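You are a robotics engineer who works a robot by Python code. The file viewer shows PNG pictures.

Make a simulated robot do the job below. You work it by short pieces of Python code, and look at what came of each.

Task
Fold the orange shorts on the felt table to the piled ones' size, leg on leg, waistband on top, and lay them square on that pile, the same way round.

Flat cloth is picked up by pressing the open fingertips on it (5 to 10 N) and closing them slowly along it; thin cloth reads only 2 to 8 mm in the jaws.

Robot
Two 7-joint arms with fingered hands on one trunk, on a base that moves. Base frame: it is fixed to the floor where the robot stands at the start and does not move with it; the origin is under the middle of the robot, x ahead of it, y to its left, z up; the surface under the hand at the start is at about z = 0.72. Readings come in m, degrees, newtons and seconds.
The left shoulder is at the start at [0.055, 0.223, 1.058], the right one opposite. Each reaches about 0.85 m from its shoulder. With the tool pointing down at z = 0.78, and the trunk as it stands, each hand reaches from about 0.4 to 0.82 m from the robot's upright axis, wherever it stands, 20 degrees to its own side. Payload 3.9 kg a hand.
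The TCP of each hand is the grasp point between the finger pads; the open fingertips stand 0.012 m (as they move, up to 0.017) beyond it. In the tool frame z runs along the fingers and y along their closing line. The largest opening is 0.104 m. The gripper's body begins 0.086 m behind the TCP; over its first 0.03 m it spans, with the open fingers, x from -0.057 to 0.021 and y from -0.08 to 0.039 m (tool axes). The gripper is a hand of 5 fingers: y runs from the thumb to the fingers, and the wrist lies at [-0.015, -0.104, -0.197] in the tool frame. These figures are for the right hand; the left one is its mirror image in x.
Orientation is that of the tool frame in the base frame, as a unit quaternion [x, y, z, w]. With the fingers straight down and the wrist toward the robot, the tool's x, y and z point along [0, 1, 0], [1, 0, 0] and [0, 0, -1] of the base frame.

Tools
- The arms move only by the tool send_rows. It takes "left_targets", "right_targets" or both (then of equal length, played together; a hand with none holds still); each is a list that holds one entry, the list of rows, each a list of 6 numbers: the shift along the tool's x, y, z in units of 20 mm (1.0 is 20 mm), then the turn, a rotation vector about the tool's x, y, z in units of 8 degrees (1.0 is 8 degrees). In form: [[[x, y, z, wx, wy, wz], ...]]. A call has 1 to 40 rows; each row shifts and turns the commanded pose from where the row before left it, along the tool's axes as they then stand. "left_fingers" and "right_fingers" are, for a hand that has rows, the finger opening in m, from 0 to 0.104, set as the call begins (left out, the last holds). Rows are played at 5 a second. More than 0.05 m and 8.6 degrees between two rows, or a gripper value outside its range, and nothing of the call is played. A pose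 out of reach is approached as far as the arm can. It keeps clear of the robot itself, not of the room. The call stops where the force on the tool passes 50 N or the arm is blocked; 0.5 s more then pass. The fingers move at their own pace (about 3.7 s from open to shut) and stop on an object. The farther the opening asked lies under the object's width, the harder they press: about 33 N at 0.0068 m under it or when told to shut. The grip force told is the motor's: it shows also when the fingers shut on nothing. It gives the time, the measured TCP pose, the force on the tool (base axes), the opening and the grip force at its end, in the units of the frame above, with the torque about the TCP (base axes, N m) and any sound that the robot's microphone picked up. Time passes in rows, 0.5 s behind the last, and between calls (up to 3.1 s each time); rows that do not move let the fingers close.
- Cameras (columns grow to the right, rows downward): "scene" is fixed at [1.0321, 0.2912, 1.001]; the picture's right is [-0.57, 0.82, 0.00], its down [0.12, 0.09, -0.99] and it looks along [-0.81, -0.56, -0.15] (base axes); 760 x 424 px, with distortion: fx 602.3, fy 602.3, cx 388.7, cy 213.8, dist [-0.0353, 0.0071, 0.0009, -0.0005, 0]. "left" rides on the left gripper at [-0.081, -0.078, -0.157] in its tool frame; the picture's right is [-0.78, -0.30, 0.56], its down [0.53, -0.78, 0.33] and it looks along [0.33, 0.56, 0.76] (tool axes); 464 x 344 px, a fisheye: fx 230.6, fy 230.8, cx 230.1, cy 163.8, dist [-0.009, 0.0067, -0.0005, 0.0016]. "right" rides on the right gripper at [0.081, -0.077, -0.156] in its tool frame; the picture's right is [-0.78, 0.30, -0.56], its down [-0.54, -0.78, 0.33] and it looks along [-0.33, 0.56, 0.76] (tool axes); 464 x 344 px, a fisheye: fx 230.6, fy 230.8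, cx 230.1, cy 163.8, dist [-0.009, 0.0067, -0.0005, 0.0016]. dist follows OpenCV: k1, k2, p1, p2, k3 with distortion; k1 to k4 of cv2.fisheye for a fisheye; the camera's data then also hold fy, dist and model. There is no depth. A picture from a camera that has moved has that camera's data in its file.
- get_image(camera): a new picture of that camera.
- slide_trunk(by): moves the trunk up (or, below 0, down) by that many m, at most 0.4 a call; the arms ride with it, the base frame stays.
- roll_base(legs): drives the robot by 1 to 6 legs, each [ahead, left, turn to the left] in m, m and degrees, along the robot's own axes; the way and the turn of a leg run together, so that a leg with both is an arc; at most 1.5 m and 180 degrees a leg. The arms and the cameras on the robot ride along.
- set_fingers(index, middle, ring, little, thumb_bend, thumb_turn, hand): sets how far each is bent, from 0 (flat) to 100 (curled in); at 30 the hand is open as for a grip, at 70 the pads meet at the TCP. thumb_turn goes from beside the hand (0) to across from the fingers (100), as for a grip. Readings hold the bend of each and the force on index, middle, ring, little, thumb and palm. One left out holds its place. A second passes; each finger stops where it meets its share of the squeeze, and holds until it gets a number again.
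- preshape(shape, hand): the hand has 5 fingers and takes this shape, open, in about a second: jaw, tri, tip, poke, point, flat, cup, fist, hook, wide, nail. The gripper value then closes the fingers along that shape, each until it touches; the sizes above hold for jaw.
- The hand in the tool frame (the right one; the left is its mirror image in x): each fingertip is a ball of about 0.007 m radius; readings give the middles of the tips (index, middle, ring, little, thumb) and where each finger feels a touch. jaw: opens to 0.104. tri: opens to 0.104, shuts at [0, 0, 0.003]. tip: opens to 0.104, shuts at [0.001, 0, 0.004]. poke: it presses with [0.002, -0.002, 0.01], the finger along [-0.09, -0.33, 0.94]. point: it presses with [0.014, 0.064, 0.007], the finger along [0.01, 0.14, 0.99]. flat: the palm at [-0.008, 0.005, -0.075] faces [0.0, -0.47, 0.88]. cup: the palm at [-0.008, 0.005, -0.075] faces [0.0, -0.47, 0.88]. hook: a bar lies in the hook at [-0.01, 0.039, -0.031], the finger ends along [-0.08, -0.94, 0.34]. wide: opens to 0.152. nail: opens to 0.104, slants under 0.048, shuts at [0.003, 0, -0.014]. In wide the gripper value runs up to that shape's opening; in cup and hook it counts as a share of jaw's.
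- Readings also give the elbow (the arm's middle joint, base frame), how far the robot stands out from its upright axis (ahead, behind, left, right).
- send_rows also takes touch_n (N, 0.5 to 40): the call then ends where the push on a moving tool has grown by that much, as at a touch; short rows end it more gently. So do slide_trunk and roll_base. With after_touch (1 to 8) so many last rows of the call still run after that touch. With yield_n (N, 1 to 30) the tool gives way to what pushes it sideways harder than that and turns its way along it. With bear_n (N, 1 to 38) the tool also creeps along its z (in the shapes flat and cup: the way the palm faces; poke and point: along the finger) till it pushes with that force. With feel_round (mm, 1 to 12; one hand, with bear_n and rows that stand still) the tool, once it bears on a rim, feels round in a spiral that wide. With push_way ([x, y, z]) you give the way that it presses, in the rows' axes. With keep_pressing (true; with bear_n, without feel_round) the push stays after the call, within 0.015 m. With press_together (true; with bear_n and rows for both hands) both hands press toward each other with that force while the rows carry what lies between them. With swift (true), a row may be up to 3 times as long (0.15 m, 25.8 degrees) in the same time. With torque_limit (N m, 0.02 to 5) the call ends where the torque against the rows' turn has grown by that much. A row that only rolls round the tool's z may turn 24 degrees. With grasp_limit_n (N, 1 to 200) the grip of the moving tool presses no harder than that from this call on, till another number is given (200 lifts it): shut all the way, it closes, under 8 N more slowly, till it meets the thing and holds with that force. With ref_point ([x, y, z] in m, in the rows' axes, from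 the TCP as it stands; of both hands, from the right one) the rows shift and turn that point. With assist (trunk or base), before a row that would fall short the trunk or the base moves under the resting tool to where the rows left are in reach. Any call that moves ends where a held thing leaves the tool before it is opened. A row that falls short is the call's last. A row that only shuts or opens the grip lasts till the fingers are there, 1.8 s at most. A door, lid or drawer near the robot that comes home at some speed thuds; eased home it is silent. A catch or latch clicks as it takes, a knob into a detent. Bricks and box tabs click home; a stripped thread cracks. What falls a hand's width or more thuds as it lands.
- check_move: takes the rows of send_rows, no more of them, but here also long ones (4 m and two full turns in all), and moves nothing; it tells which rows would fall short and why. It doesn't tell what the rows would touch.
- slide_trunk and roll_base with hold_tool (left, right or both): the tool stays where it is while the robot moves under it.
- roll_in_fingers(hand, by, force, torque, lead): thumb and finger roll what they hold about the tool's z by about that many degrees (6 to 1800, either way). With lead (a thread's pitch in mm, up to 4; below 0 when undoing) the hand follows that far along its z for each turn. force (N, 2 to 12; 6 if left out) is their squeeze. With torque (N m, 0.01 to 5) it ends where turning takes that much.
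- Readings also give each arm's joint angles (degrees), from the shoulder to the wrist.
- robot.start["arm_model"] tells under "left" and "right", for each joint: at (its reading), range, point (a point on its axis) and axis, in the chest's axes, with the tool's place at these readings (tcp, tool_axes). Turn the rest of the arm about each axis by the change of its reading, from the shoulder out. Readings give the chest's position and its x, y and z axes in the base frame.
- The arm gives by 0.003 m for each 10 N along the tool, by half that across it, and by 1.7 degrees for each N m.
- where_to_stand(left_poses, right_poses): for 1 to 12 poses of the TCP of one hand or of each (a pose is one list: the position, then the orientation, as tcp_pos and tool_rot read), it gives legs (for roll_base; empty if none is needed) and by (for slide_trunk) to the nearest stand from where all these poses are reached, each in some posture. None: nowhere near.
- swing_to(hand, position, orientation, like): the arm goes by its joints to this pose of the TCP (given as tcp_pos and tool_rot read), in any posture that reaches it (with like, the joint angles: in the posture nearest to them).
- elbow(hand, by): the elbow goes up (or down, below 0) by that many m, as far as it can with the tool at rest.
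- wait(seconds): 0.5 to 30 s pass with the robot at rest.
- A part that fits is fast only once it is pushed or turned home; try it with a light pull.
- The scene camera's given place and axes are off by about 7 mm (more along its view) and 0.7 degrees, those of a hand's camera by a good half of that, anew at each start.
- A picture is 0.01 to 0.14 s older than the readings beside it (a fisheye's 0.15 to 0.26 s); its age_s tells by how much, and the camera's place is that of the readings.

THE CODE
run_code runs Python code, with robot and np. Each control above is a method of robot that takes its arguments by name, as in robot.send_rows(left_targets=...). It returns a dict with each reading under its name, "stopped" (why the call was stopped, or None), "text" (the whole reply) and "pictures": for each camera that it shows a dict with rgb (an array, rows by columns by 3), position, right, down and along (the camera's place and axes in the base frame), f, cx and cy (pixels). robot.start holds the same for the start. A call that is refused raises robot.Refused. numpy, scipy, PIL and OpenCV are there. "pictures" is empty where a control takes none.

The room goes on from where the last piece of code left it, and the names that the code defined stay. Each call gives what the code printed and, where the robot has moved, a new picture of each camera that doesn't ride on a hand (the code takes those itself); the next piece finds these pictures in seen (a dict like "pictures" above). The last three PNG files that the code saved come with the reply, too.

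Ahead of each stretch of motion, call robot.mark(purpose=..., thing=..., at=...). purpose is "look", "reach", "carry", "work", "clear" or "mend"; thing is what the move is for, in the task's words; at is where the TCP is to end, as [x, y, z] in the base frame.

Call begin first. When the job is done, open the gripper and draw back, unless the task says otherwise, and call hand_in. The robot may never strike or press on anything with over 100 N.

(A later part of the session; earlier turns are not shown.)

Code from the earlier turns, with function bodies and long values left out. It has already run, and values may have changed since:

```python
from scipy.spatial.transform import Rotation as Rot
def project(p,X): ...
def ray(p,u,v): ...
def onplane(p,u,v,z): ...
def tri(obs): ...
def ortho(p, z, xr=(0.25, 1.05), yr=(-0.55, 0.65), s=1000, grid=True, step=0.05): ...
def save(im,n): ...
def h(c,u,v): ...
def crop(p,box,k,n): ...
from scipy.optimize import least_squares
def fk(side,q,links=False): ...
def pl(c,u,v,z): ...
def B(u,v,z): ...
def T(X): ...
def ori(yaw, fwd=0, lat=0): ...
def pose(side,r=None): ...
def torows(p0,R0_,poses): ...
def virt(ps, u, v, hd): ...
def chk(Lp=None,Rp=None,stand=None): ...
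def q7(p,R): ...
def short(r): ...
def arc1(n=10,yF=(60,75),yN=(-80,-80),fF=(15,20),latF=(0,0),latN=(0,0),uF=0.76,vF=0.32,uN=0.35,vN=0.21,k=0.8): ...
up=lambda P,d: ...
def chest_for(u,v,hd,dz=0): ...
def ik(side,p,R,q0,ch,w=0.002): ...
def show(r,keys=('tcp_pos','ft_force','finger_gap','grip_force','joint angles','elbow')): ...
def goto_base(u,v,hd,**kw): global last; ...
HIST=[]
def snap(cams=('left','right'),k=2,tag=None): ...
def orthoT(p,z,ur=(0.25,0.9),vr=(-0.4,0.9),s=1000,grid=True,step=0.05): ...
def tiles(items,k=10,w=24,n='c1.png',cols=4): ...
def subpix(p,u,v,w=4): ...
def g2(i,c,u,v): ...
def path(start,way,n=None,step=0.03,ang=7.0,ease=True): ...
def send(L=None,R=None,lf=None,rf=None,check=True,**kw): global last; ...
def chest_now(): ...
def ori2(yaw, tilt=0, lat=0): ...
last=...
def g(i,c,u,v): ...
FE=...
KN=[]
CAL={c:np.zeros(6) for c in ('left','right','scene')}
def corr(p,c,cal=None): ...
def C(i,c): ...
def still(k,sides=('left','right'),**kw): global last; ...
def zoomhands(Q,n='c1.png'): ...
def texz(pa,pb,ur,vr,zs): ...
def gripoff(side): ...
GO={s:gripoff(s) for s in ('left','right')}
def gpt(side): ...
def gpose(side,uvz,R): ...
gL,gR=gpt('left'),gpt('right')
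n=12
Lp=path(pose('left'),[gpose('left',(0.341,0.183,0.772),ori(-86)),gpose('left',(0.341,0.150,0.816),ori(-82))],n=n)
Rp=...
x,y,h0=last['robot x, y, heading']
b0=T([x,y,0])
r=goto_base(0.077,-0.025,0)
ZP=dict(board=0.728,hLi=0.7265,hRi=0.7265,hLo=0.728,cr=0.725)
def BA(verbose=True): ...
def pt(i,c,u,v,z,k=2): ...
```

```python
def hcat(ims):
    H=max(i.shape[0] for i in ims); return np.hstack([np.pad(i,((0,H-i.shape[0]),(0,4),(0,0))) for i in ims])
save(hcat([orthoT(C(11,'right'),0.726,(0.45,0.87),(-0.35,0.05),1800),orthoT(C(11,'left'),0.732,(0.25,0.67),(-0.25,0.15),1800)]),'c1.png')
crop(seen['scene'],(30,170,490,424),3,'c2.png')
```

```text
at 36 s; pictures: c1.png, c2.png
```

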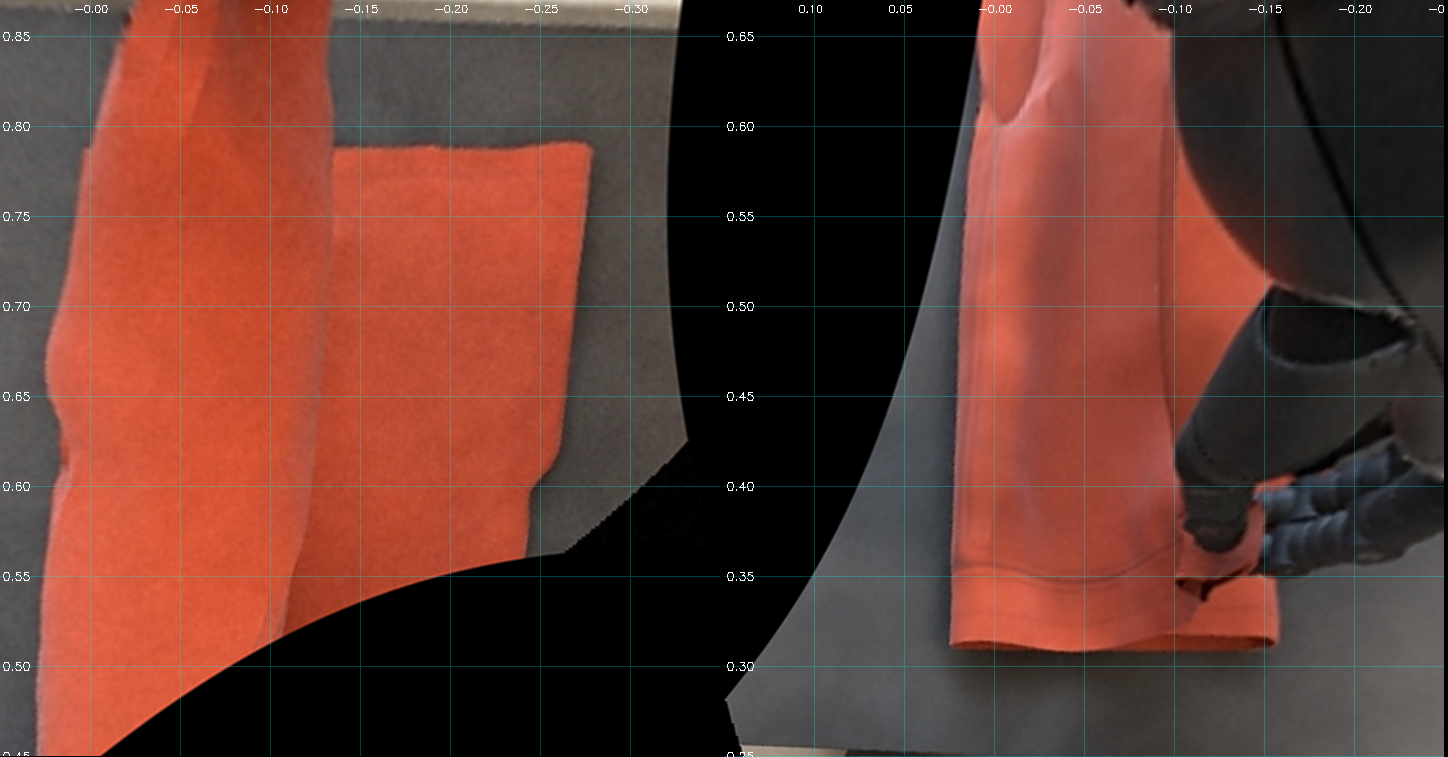

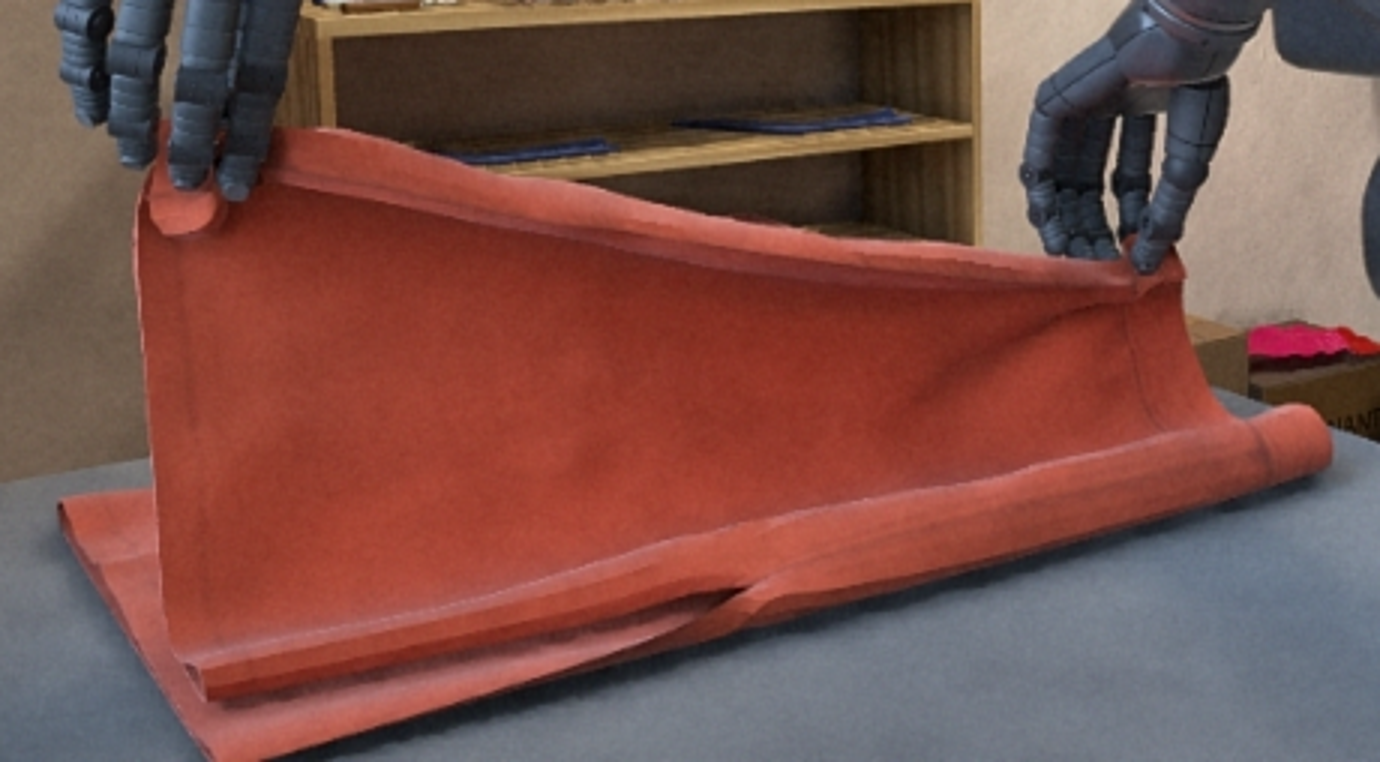

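```python
S11=corr(seen['scene'],'scene')
def spt(u,v,z,S=None): return T(onplane(S or corr(seen['scene'],'scene'),u,v,z)).round(4)
for z in (0.728,0.732,0.736): print(z,'top inner corner',spt(30+206/3-.5,170+700/3-.5,z))
print('lower inner',spt(30+215/3-.5,170+764/3-.5,0.722),'lower outer',spt(30+60/3-.5,170+500/3-.5,0.729))
for z in (0.722,0.73): print('fold bottom at waist',spt(30+1325/3-.5,170+468/3-.5,z))
Lw=[gpose('left',(0.341,-0.098,0.785),ori(-94)),gpose('left',(0.340,-0.106,0.749),ori(-92))]
Rw=[gpose('right',(0.747,-0.195,0.825),ori2(84,12,5)),gpose('right',(0.746,-0.224,0.747),ori2(92,12,10))]
Lp=path(pose('left'),Lw,n=12); Rp=path(pose('right'),Rw,n=12)
print(short(chk(Lp,Rp)))
```

```text
0.728 top inner corner [ 0.7829 -0.0527  0.728 ]
0.732 top inner corner [ 0.7848 -0.0437  0.732 ]
0.736 top inner corner [ 0.7866 -0.0348  0.736 ]
lower inner [ 0.7895 -0.0159  0.722 ] lower outer [ 0.7851 -0.3007  0.729 ]
fold bottom at waist [0.3036 0.0136 0.722 ]
fold bottom at waist [0.3205 0.0294 0.73  ]
every row is in reach
at 36 s; pictures: scene
```

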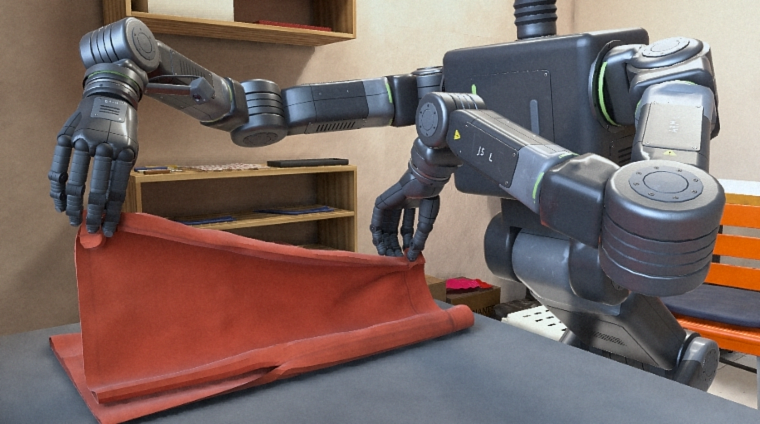

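```python
HIST[11]['scene']=seen['scene']
tiles([(HIST[0]['scene'],47.5,338.8),(HIST[11]['right'],158.8,318.8),(HIST[11]['scene'],98.2,402.8),(HIST[0]['scene'],101,414),(HIST[0]['scene'],360.7,273.7),(HIST[11]['left'],238.8,60.8),(HIST[10]['left'],245.3,4.3),(HIST[11]['scene'],470,315)],k=14,n='c1.png')
```

```text
at 36 s; pictures: c1.png
```

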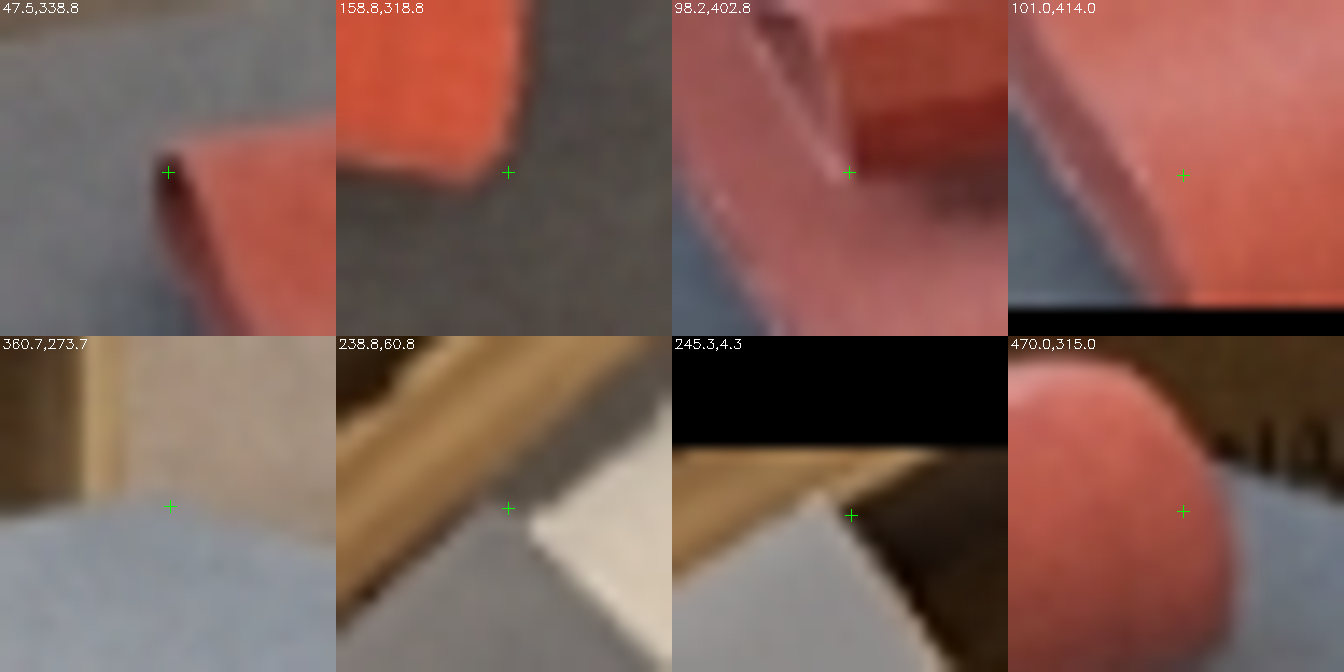

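```python
FE['hRo']=[(0,'scene',47.3,337.8),(11,'right',157.5,319.0)]; ZP['hRo']=0.729
FE['tab']=[(0,'scene',360.0,273.0),(11,'left',237.8,60.0),(10,'left',243.0,2.8)]; ZP['tab']=0.720
XF=BA()
for z in (0.727,0.730): print(z,'top inner corner',spt(98,403.2,z),'its inseam',spt(30+450/3,170+650/3,z),spt(30+650/3,170+608/3,z))
print('lower inner',spt(101.5,424,0.723),'lower inseam',spt(30+450/3,170+712/3,0.722),spt(30+650/3,170+648/3,0.722))
save(hcat([orthoT(C(11,'scene'),0.727,(0.5,0.85),(-0.15,0.1),2400,step=0.02),orthoT(C(0,'scene'),0.727,(0.5,0.85),(-0.15,0.1),2400,step=0.02)]),'c1.png')
```

```text
{'left': [0.06, 0.11, 0.4, -1.57, 0.47, -7.47], 'right': [0.41, -0.18, 0.02, -0.03, -4.1, -8.5], 'scene': [0.16, 0.0, -0.26, 5.27, -2.2, -11.59]} rms 0.5920109546566964
board [0.6082 0.455  0.7276] [[0.3, 0.1], [0.5, 0.1], [0.2, 0.3], [0.5, -0.3], [0.1, -0.2]]
hLo [0.7923 0.3516 0.728 ] [[-0.3, 0.7], [-0.0, -0.0], [-1.0, 0.1], [0.4, 0.6]]
hLi [0.788  0.0698 0.726 ] [[0.2, 0.1], [0.3, 0.2], [0.1, -0.5], [0.3, -0.3]]
hRi [0.7868 0.0031 0.7263] [[0.2, -0.2], [-0.1, -0.0], [-0.7, -0.2], [0.3, 0.1]]
wc [0.3726 0.0373 0.7267] [[0.2, 0.4], [-0.0, -0.4], [-0.4, -0.4], [0.3, 0.2]]
wL [0.3118 0.2378 0.7282] [[-0.1, -0.1], [0.2, 0.1], [-0.1, -0.1]]
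wR [ 0.3125 -0.158   0.7421] [[-0.5, -0.4], [0.6, -1.0], [-2.0, 0.1]]
wsL [0.3507 0.2352 0.7315] [[-0.3, 0.9], [-0.3, -0.3], [0.3, -0.6], [0.3, 0.3]]
cr [0.6016 0.0375 0.7224] [[-0.6, 0.0], [-0.1, 0.3], [-0.5, -0.1], [-0.3, -0.8]]
hRo [ 0.7874 -0.2783  0.7294] [[0.3, 0.3], [0.3, 0.2]]
tab [ 0.2359 -0.3404  0.7197] [[-0.1, -0.3], [0.1, 0.1], [-0.0, -0.0]]
0.727 top inner corner [ 0.7823 -0.046   0.727 ] its inseam [ 0.7029 -0.0335  0.727 ] [ 0.6302 -0.0234  0.727 ]
0.73 top inner corner [ 0.7838 -0.0392  0.73  ] its inseam [ 0.7052 -0.0269  0.73  ] [ 0.6333 -0.0169  0.73  ]
lower inner [ 0.7891 -0.0066  0.723 ] lower inseam [0.7169 0.0034 0.722 ] [ 0.6413 -0.0013  0.722 ]
at 36 s; pictures: c1.png
```

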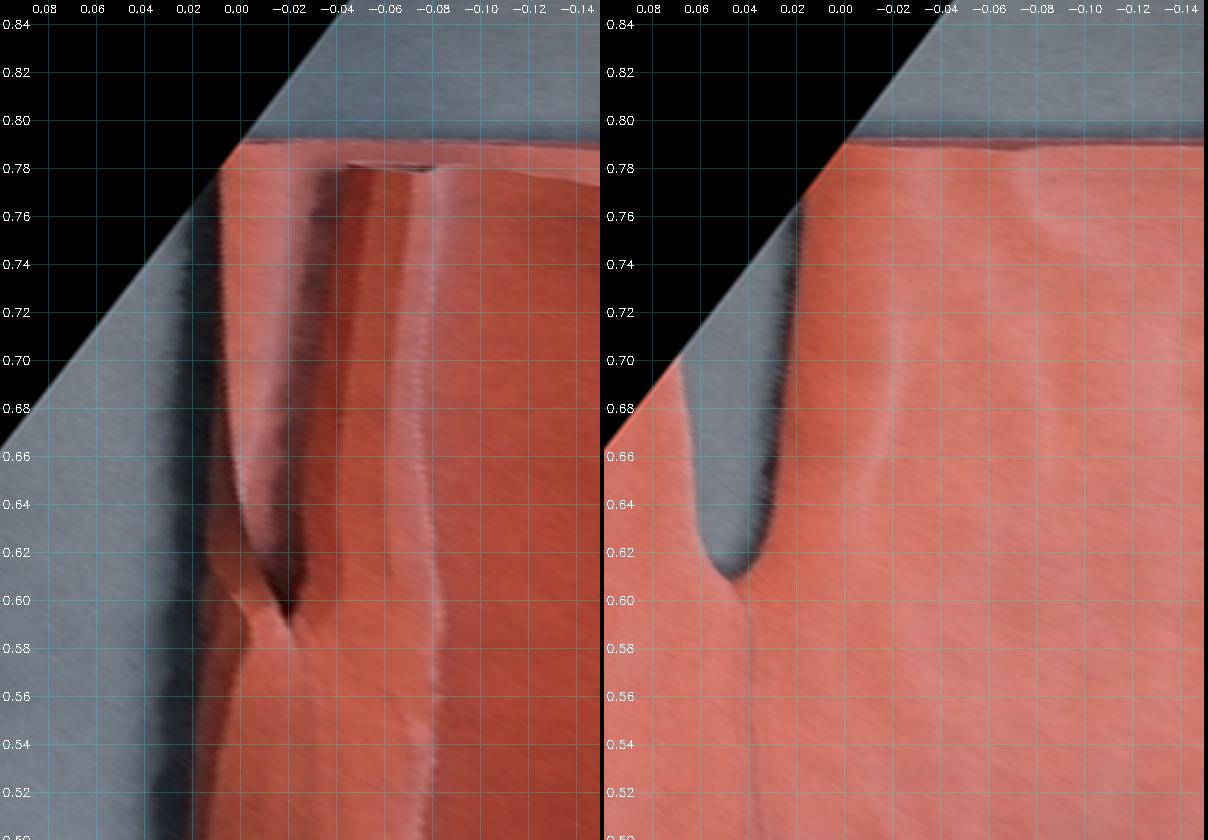

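```python
Lp=path(pose('left'),[gpose('left',(0.341,-0.035,0.812),ori(-93))],n=7)
Rp=path(pose('right'),[gpose('right',(0.750,-0.052,0.895),ori2(84,12,0))],n=7)
robot.mark(purpose='mend',thing='orange shorts: bring the fold back onto the middle seam',at=[float(x) for x in Rp[-1][0]])
r=send(Lp,Rp)
Q=snap(('scene','left','right')); i=len(HIST)-1
crop(Q['scene'],(30,170,530,424),3,'c2.png')
save(hcat([orthoT(C(i,'scene'),0.728,(0.28,0.85),(-0.15,0.12),1600,step=0.02),orthoT(C(i,'left'),0.732,(0.28,0.85),(-0.2,0.12),1600,step=0.02)]),'c1.png')
```

```text
t 37.5 stopped None base [0.0635, -0.0452, -15.7] chest [0.0813, -0.0497, 1.0647]
left uvz [ 0.341  -0.0172  0.8128] {'tcp_pos': [0.3231, -0.1105, 0.8128], 'ft_force': [0.3, -0.3, -0.3], 'finger_gap': 0.0146, 'grip_force': 32.6, 'joint angles': [67.9, 35.8, -70.5, 138.6, 71.4, -71.6, 2.4], 'elbow': [0.457, 0.259, 0.922]}
right uvz [ 0.7479 -0.0487  0.8993] {'tcp_pos': [0.7055, -0.253, 0.8993], 'ft_force': [-0.1, -0.2, -0.1], 'finger_gap': 0.0, 'grip_force': 14.6, 'joint angles': [92.4, 12.3, -64.3, 50.4, 90.4, -71.8, -54.5], 'elbow': [0.352, -0.413, 1.031]}
snap 12
at 38 s; pictures: scene, right_12.png, c2.png, c1.png
```

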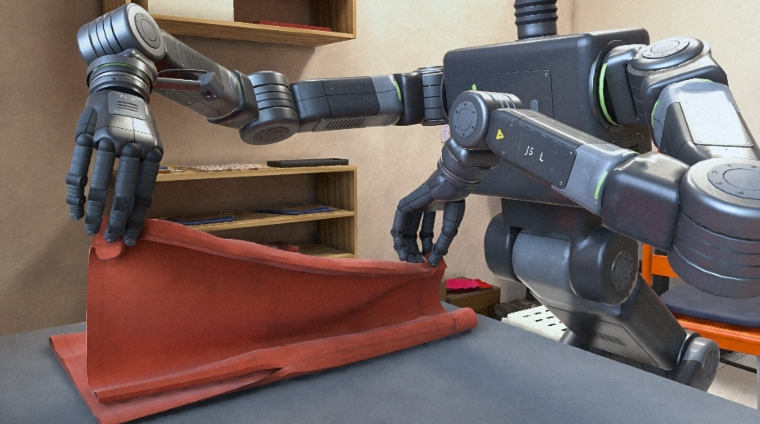

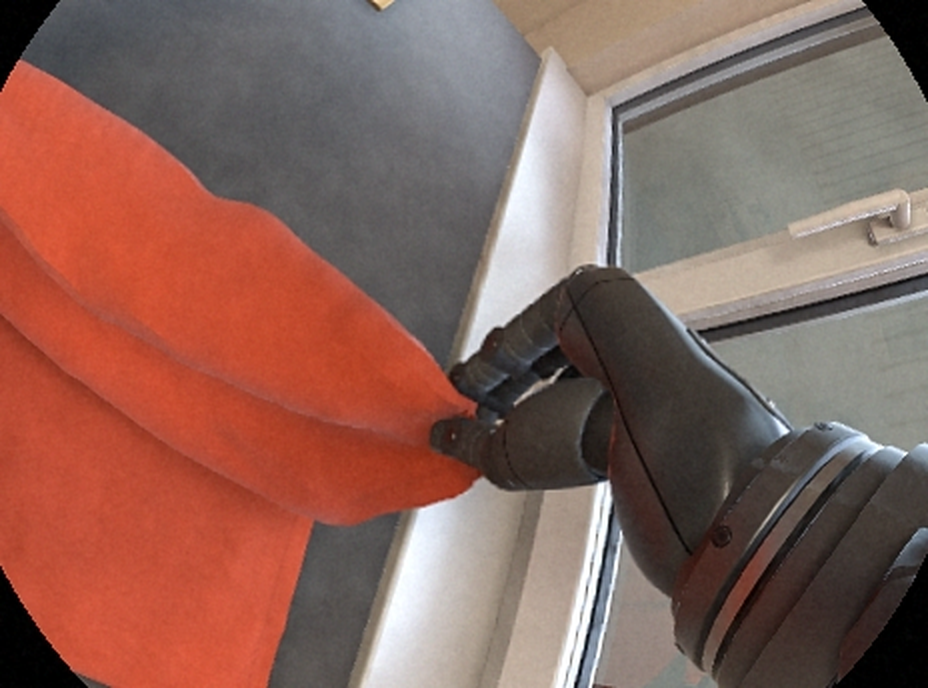

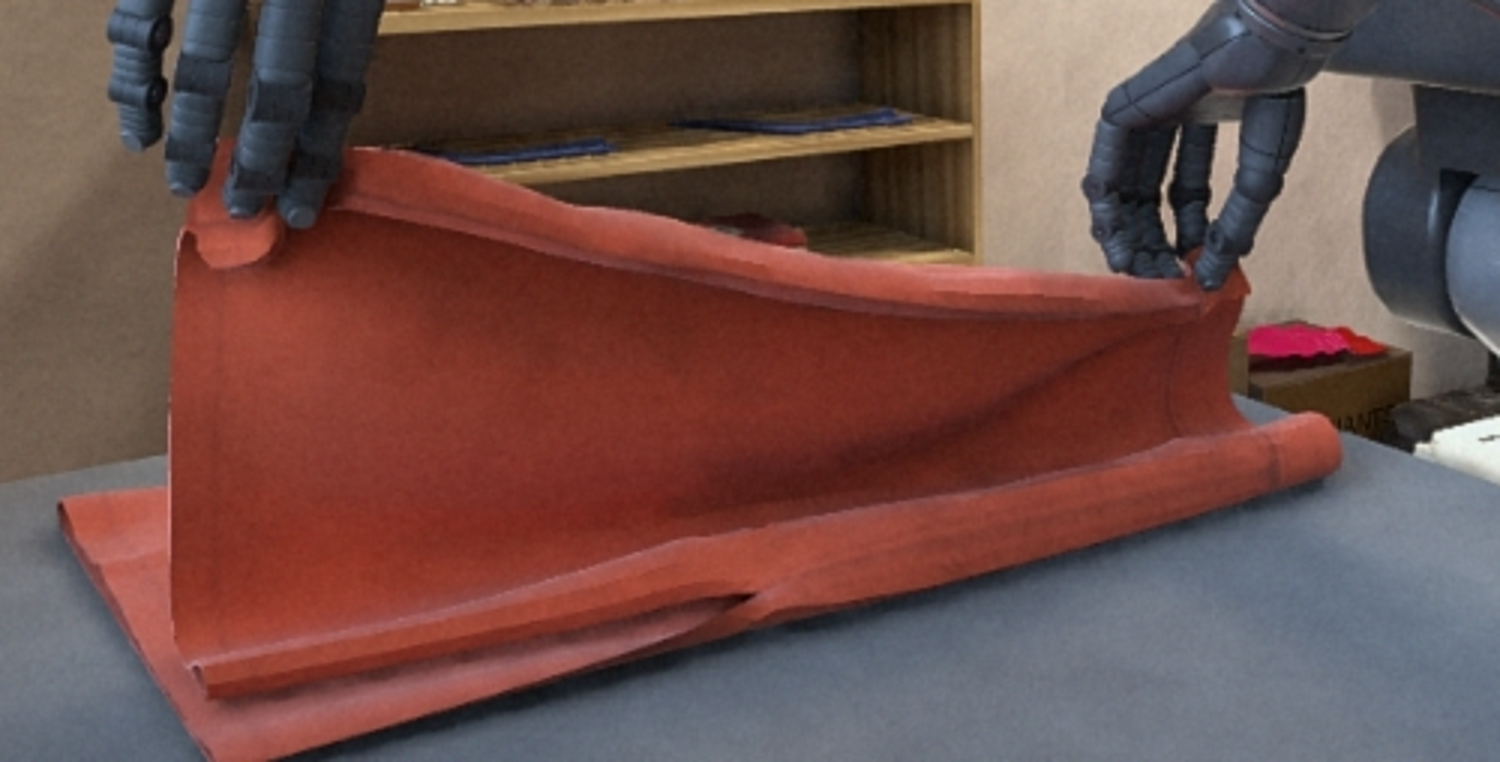

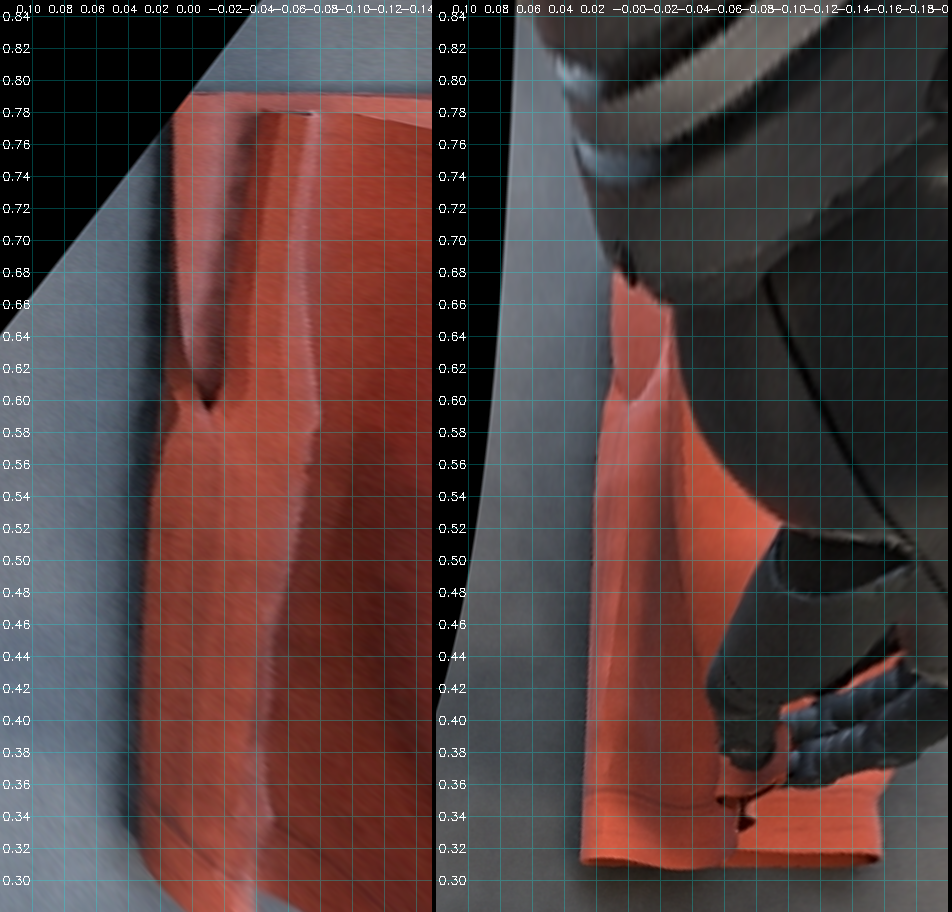

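```python
Lp=path(pose('left'),[gpose('left',(0.343,0.0,0.860),ori(-90))],n=8)
Rp=path(pose('right'),[gpose('right',(0.749,-0.03,0.94),ori2(82,12,0)),gpose('right',(0.748,0.012,0.968),ori2(80,12,0))],n=8)
robot.mark(purpose='mend',thing='orange shorts: bring the fold back onto the middle seam',at=[float(x) for x in Rp[-1][0]])
r=send(Lp,Rp)
if r:
    Q=snap(('scene','left','right')); i=len(HIST)-1
    crop(Q['scene'],(30,130,530,424),3,'c2.png')
    save(hcat([orthoT(C(i,'scene'),0.728,(0.28,0.85),(-0.15,0.12),1600,step=0.02),orthoT(C(i,'left'),0.732,(0.28,0.85),(-0.2,0.12),1600,step=0.02)]),'c1.png')
```

```text
t 40.6 stopped None base [0.0635, -0.0451, -15.7] chest [0.0816, -0.049, 1.0645]
left uvz [0.3421 0.0166 0.8598] {'tcp_pos': [0.3334, -0.0783, 0.8598], 'ft_force': [0.4, 0.0, -0.3], 'finger_gap': 0.0146, 'grip_force': 32.9, 'joint angles': [72.6, 42.4, -62.8, 143.1, 81.6, -73.3, 5.2], 'elbow': [0.457, 0.291, 0.954]}
right uvz [0.746  0.0147 0.9719] {'tcp_pos': [0.7212, -0.1915, 0.9719], 'ft_force': [-0.5, -0.1, -0.4], 'finger_gap': 0.0, 'grip_force': 15.1, 'joint angles': [101.7, 2.2, -65.5, 40.8, 90.8, -73.7, -47.5], 'elbow': [0.372, -0.359, 1.083]}
snap 13
at 41 s; pictures: scene, right_13.png, c2.png, c1.png
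```

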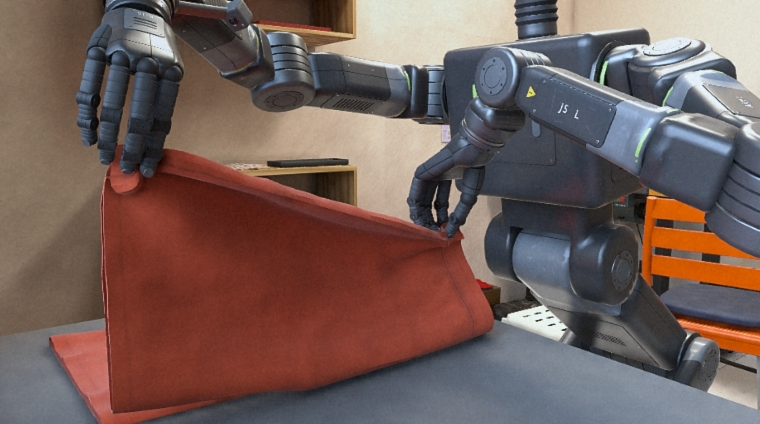

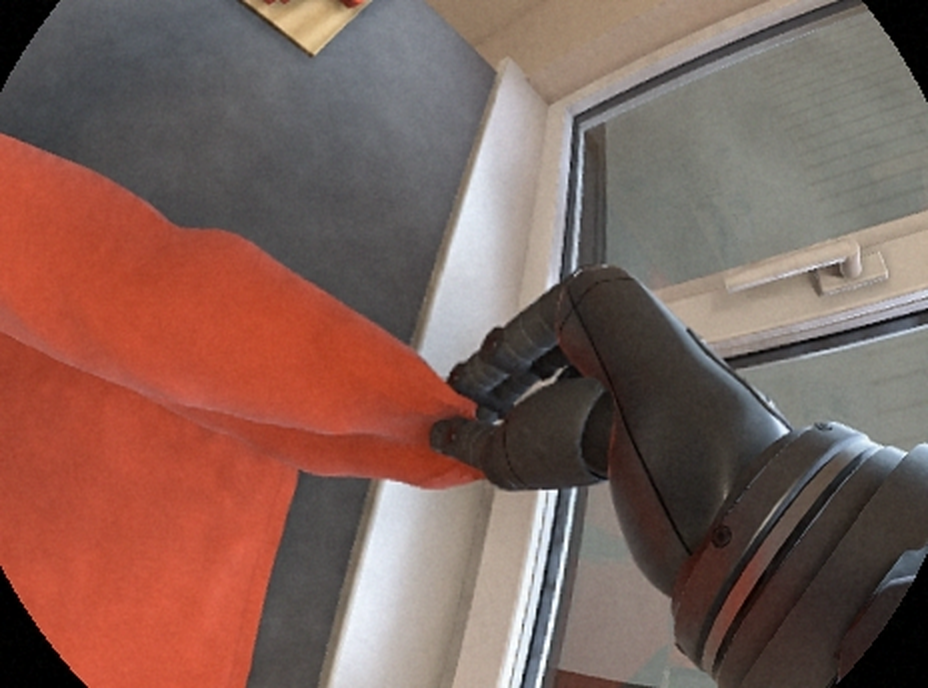

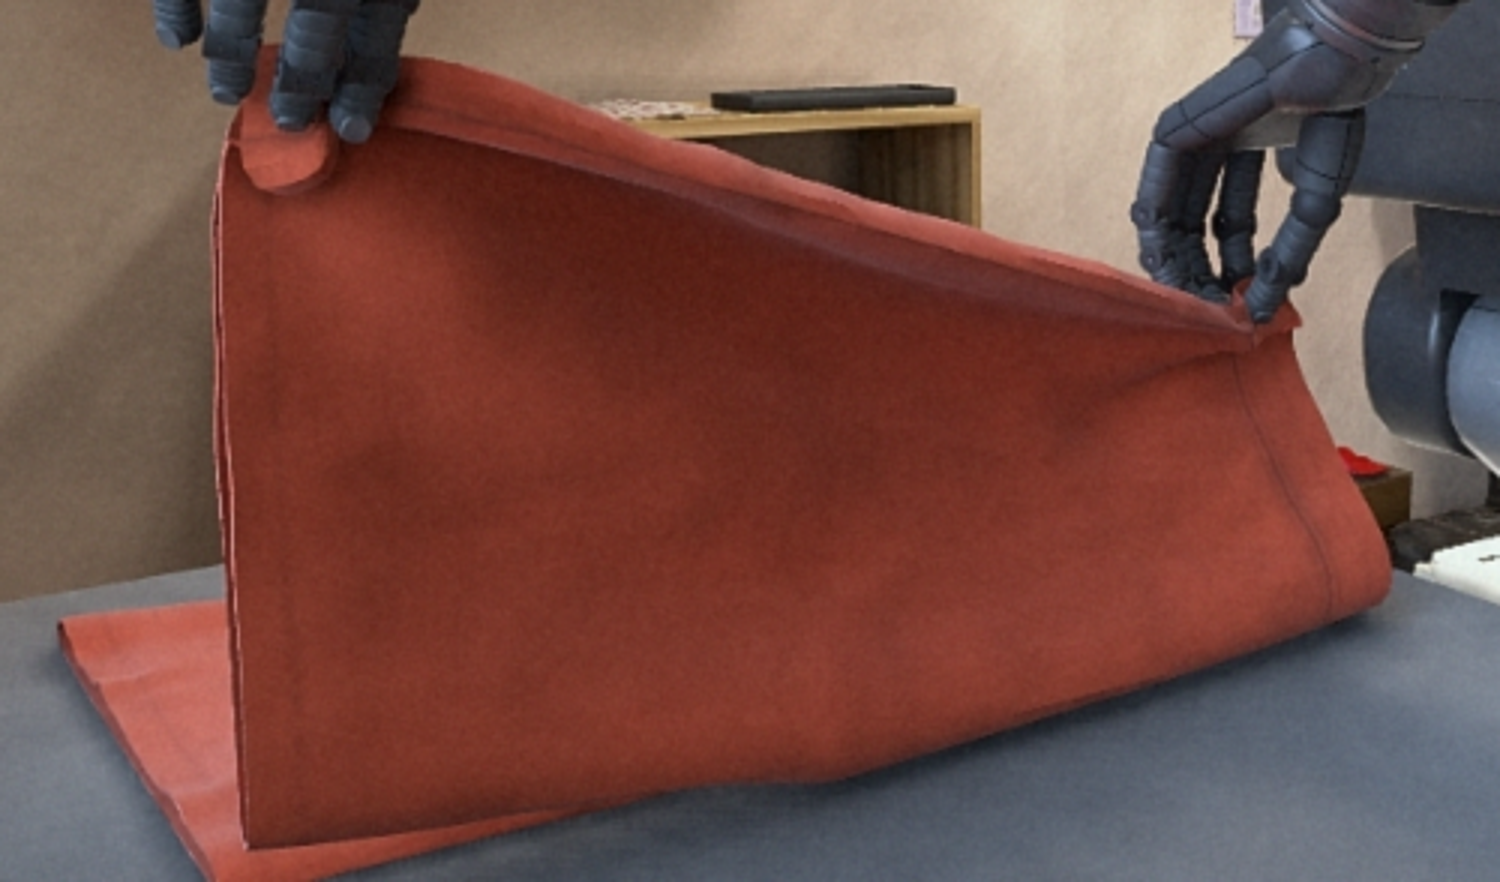

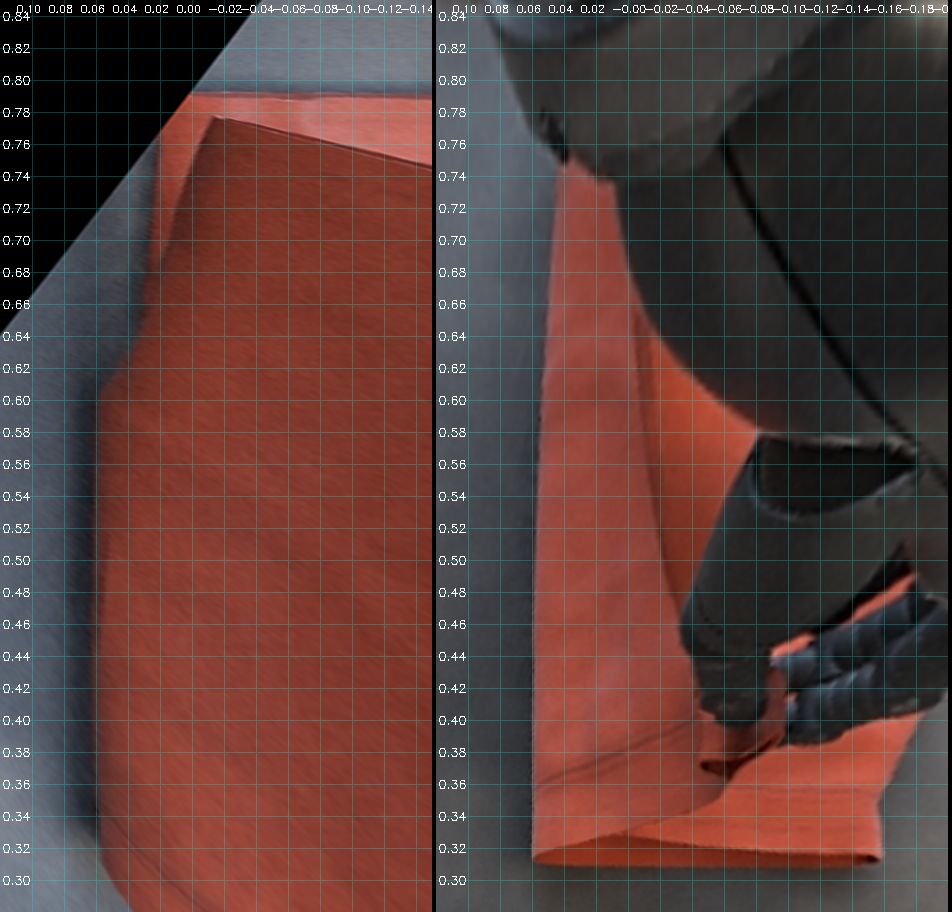

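```python
Lp=path(pose('left'),[gpose('left',(0.342,-0.022,0.84),ori(-91)),gpose('left',(0.341,-0.048,0.815),ori(-92))],n=10)
Rp=path(pose('right'),[gpose('right',(0.748,-0.019,0.947),ori2(81,12,0)),gpose('right',(0.748,-0.050,0.915),ori2(82,12,0)),gpose('right',(0.748,-0.085,0.88),ori2(84,12,2))],n=10)
robot.mark(purpose='work',thing='orange shorts: lay the left leg on the right',at=[float(x) for x in B(0.746,-0.222,0.75)])
r=send(Lp,Rp)
if r:
    Q=snap(('scene','left','right')); i=len(HIST)-1
    crop(Q['scene'],(30,170,530,424),3,'c2.png')
    save(hcat([orthoT(C(i,'scene'),0.730,(0.28,0.85),(-0.15,0.12),1600,step=0.02),orthoT(C(i,'left'),0.732,(0.28,0.85),(-0.2,0.12),1600,step=0.02)]),'c1.png')
```

```text
t 44.0 stopped None base [0.0635, -0.0451, -15.7] chest [0.0814, -0.0499, 1.0645]
left uvz [ 0.3399 -0.0313  0.8153] {'tcp_pos': [0.3181, -0.1238, 0.8153], 'ft_force': [0.5, 0.2, -0.5], 'finger_gap': 0.0146, 'grip_force': 33.3, 'joint angles': [68.4, 32.8, -71.1, 138.2, 69.3, -72.4, 5.6], 'elbow': [0.461, 0.242, 0.919]}
right uvz [ 0.7463 -0.0839  0.884 ] {'tcp_pos': [0.6943, -0.2864, 0.884], 'ft_force': [-0.1, 0.1, 0.0], 'finger_gap': 0.0, 'grip_force': 14.4, 'joint angles': [88.8, 17.9, -61.9, 54.6, 91.7, -71.1, -57.3], 'elbow': [0.335, -0.441, 1.012]}
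snap 14
at 44 s; pictures: scene, right_14.png, c2.png, c1.png
```

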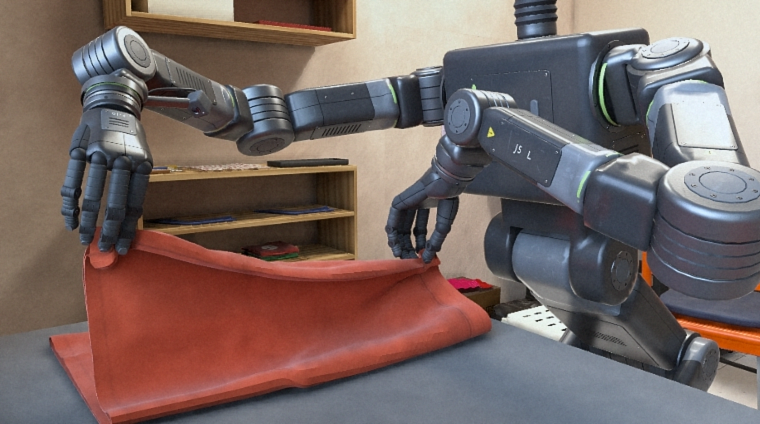

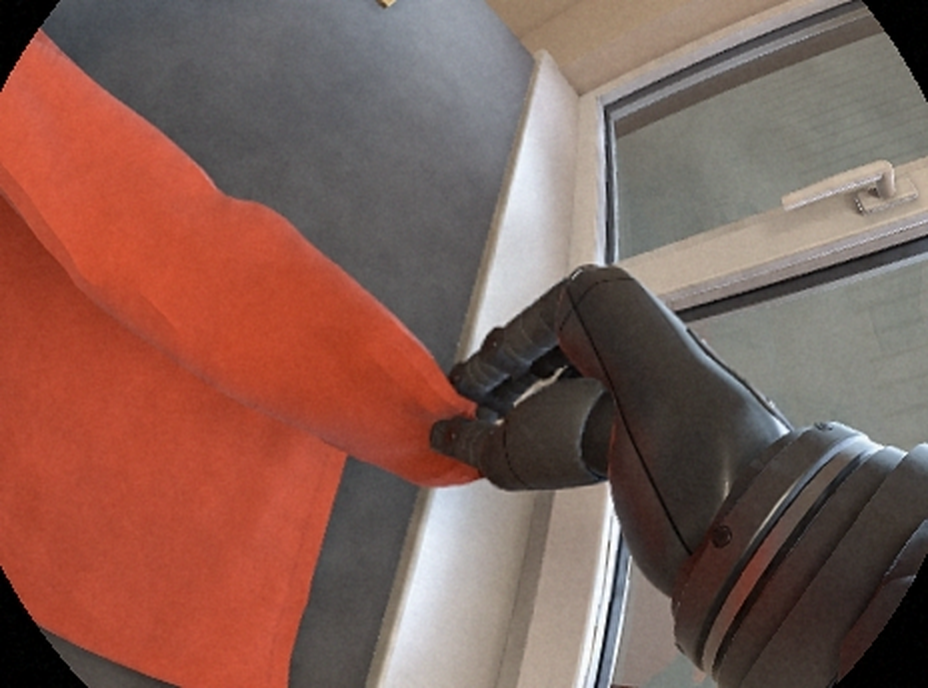

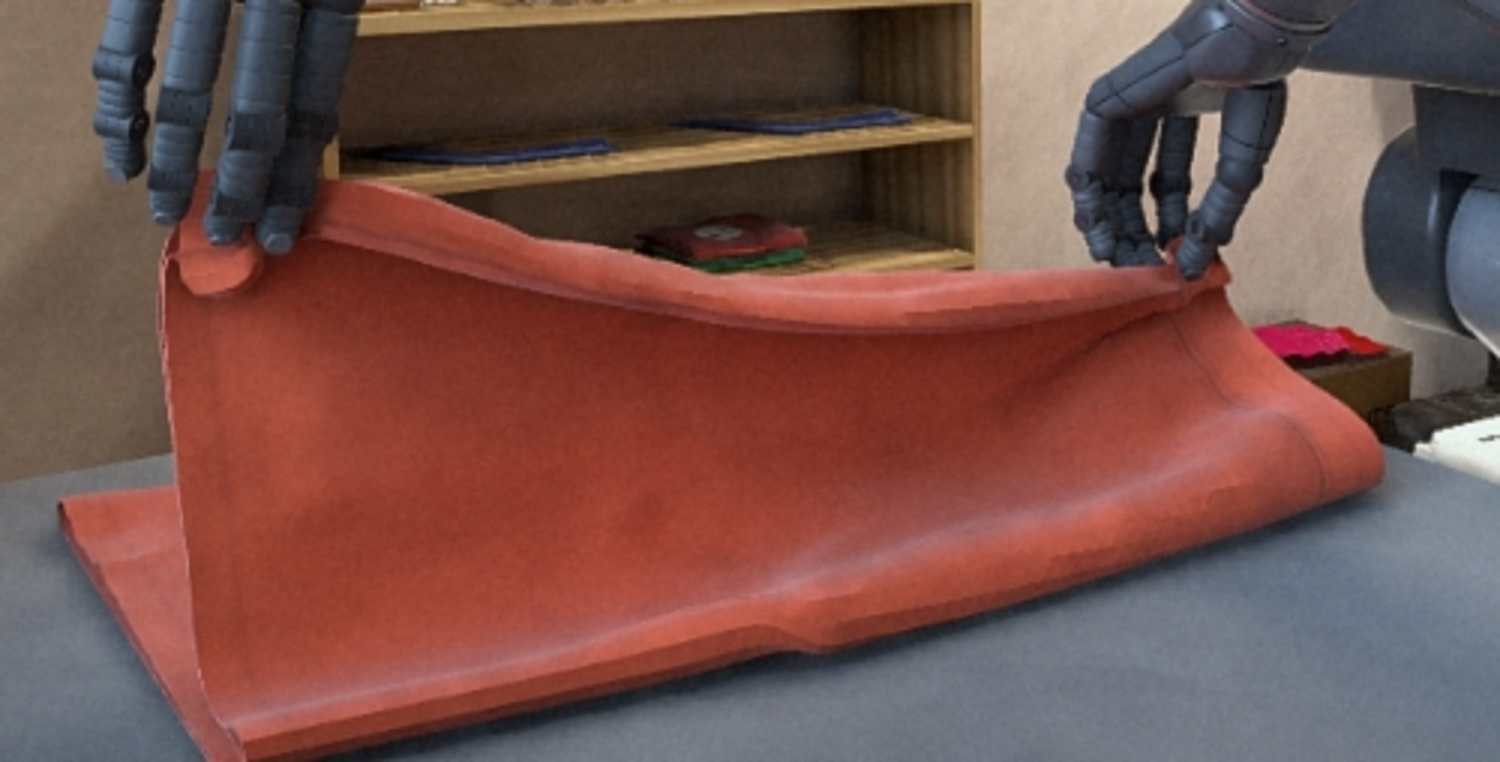

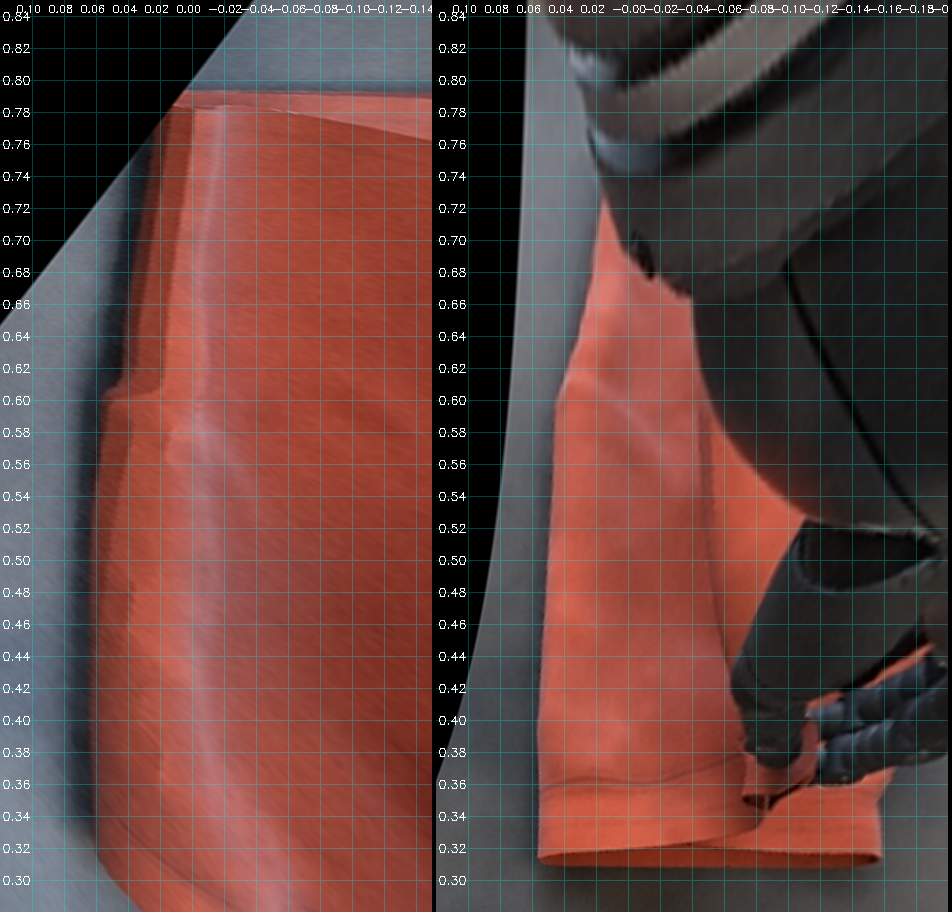

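```python
Lp=path(pose('left'),[gpose('left',(0.341,-0.080,0.803),ori(-92)),gpose('left',(0.341,-0.100,0.778),ori(-92,0,3)),gpose('left',(0.342,-0.108,0.754),ori(-92,0,6))],n=12)
Rp=path(pose('right'),[gpose('right',(0.748,-0.136,0.848),ori2(87,12,4)),gpose('right',(0.748,-0.192,0.795),ori2(90,12,7)),gpose('right',(0.747,-0.225,0.749),ori2(92,12,10))],n=12)
robot.mark(purpose='work',thing='orange shorts: lay the left leg on the right',at=[float(x) for x in Rp[-1][0]])
r=send(Lp,Rp)
if r:
    Q=snap(('scene','left','right')); i=len(HIST)-1
    crop(Q['scene'],(30,210,530,424),3,'c2.png'); zoomhands(Q,'c3.png')
    save(hcat([orthoT(C(i,'right'),0.730,(0.28,0.85),(-0.32,0.12),1600,step=0.02),orthoT(C(i,'left'),0.732,(0.28,0.85),(-0.25,0.12),1600,step=0.02)]),'c1.png')
```

```text
t 47.6 stopped None base [0.0635, -0.0451, -15.7] chest [0.0808, -0.0507, 1.0649]
left uvz [ 0.3412 -0.0911  0.7565] {'tcp_pos': [0.3029, -0.1816, 0.7565], 'ft_force': [1.0, -0.7, -0.5], 'finger_gap': 0.0148, 'grip_force': 33.0, 'joint angles': [66.0, 18.5, -80.7, 126.2, 58.1, -75.3, 9.2], 'elbow': [0.458, 0.164, 0.89]}
right uvz [ 0.7449 -0.2243  0.7537] {'tcp_pos': [0.6542, -0.4209, 0.7537], 'ft_force': [-0.9, 1.2, 0.4], 'finger_gap': 0.0, 'grip_force': 18.8, 'joint angles': [77.0, 23.6, -52.6, 33.0, 103.9, -77.2, -98.5], 'elbow': [0.302, -0.465, 0.956]}
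snap 15
at 49 s; pictures: scene, c2.png, c3.png, c1.png
```

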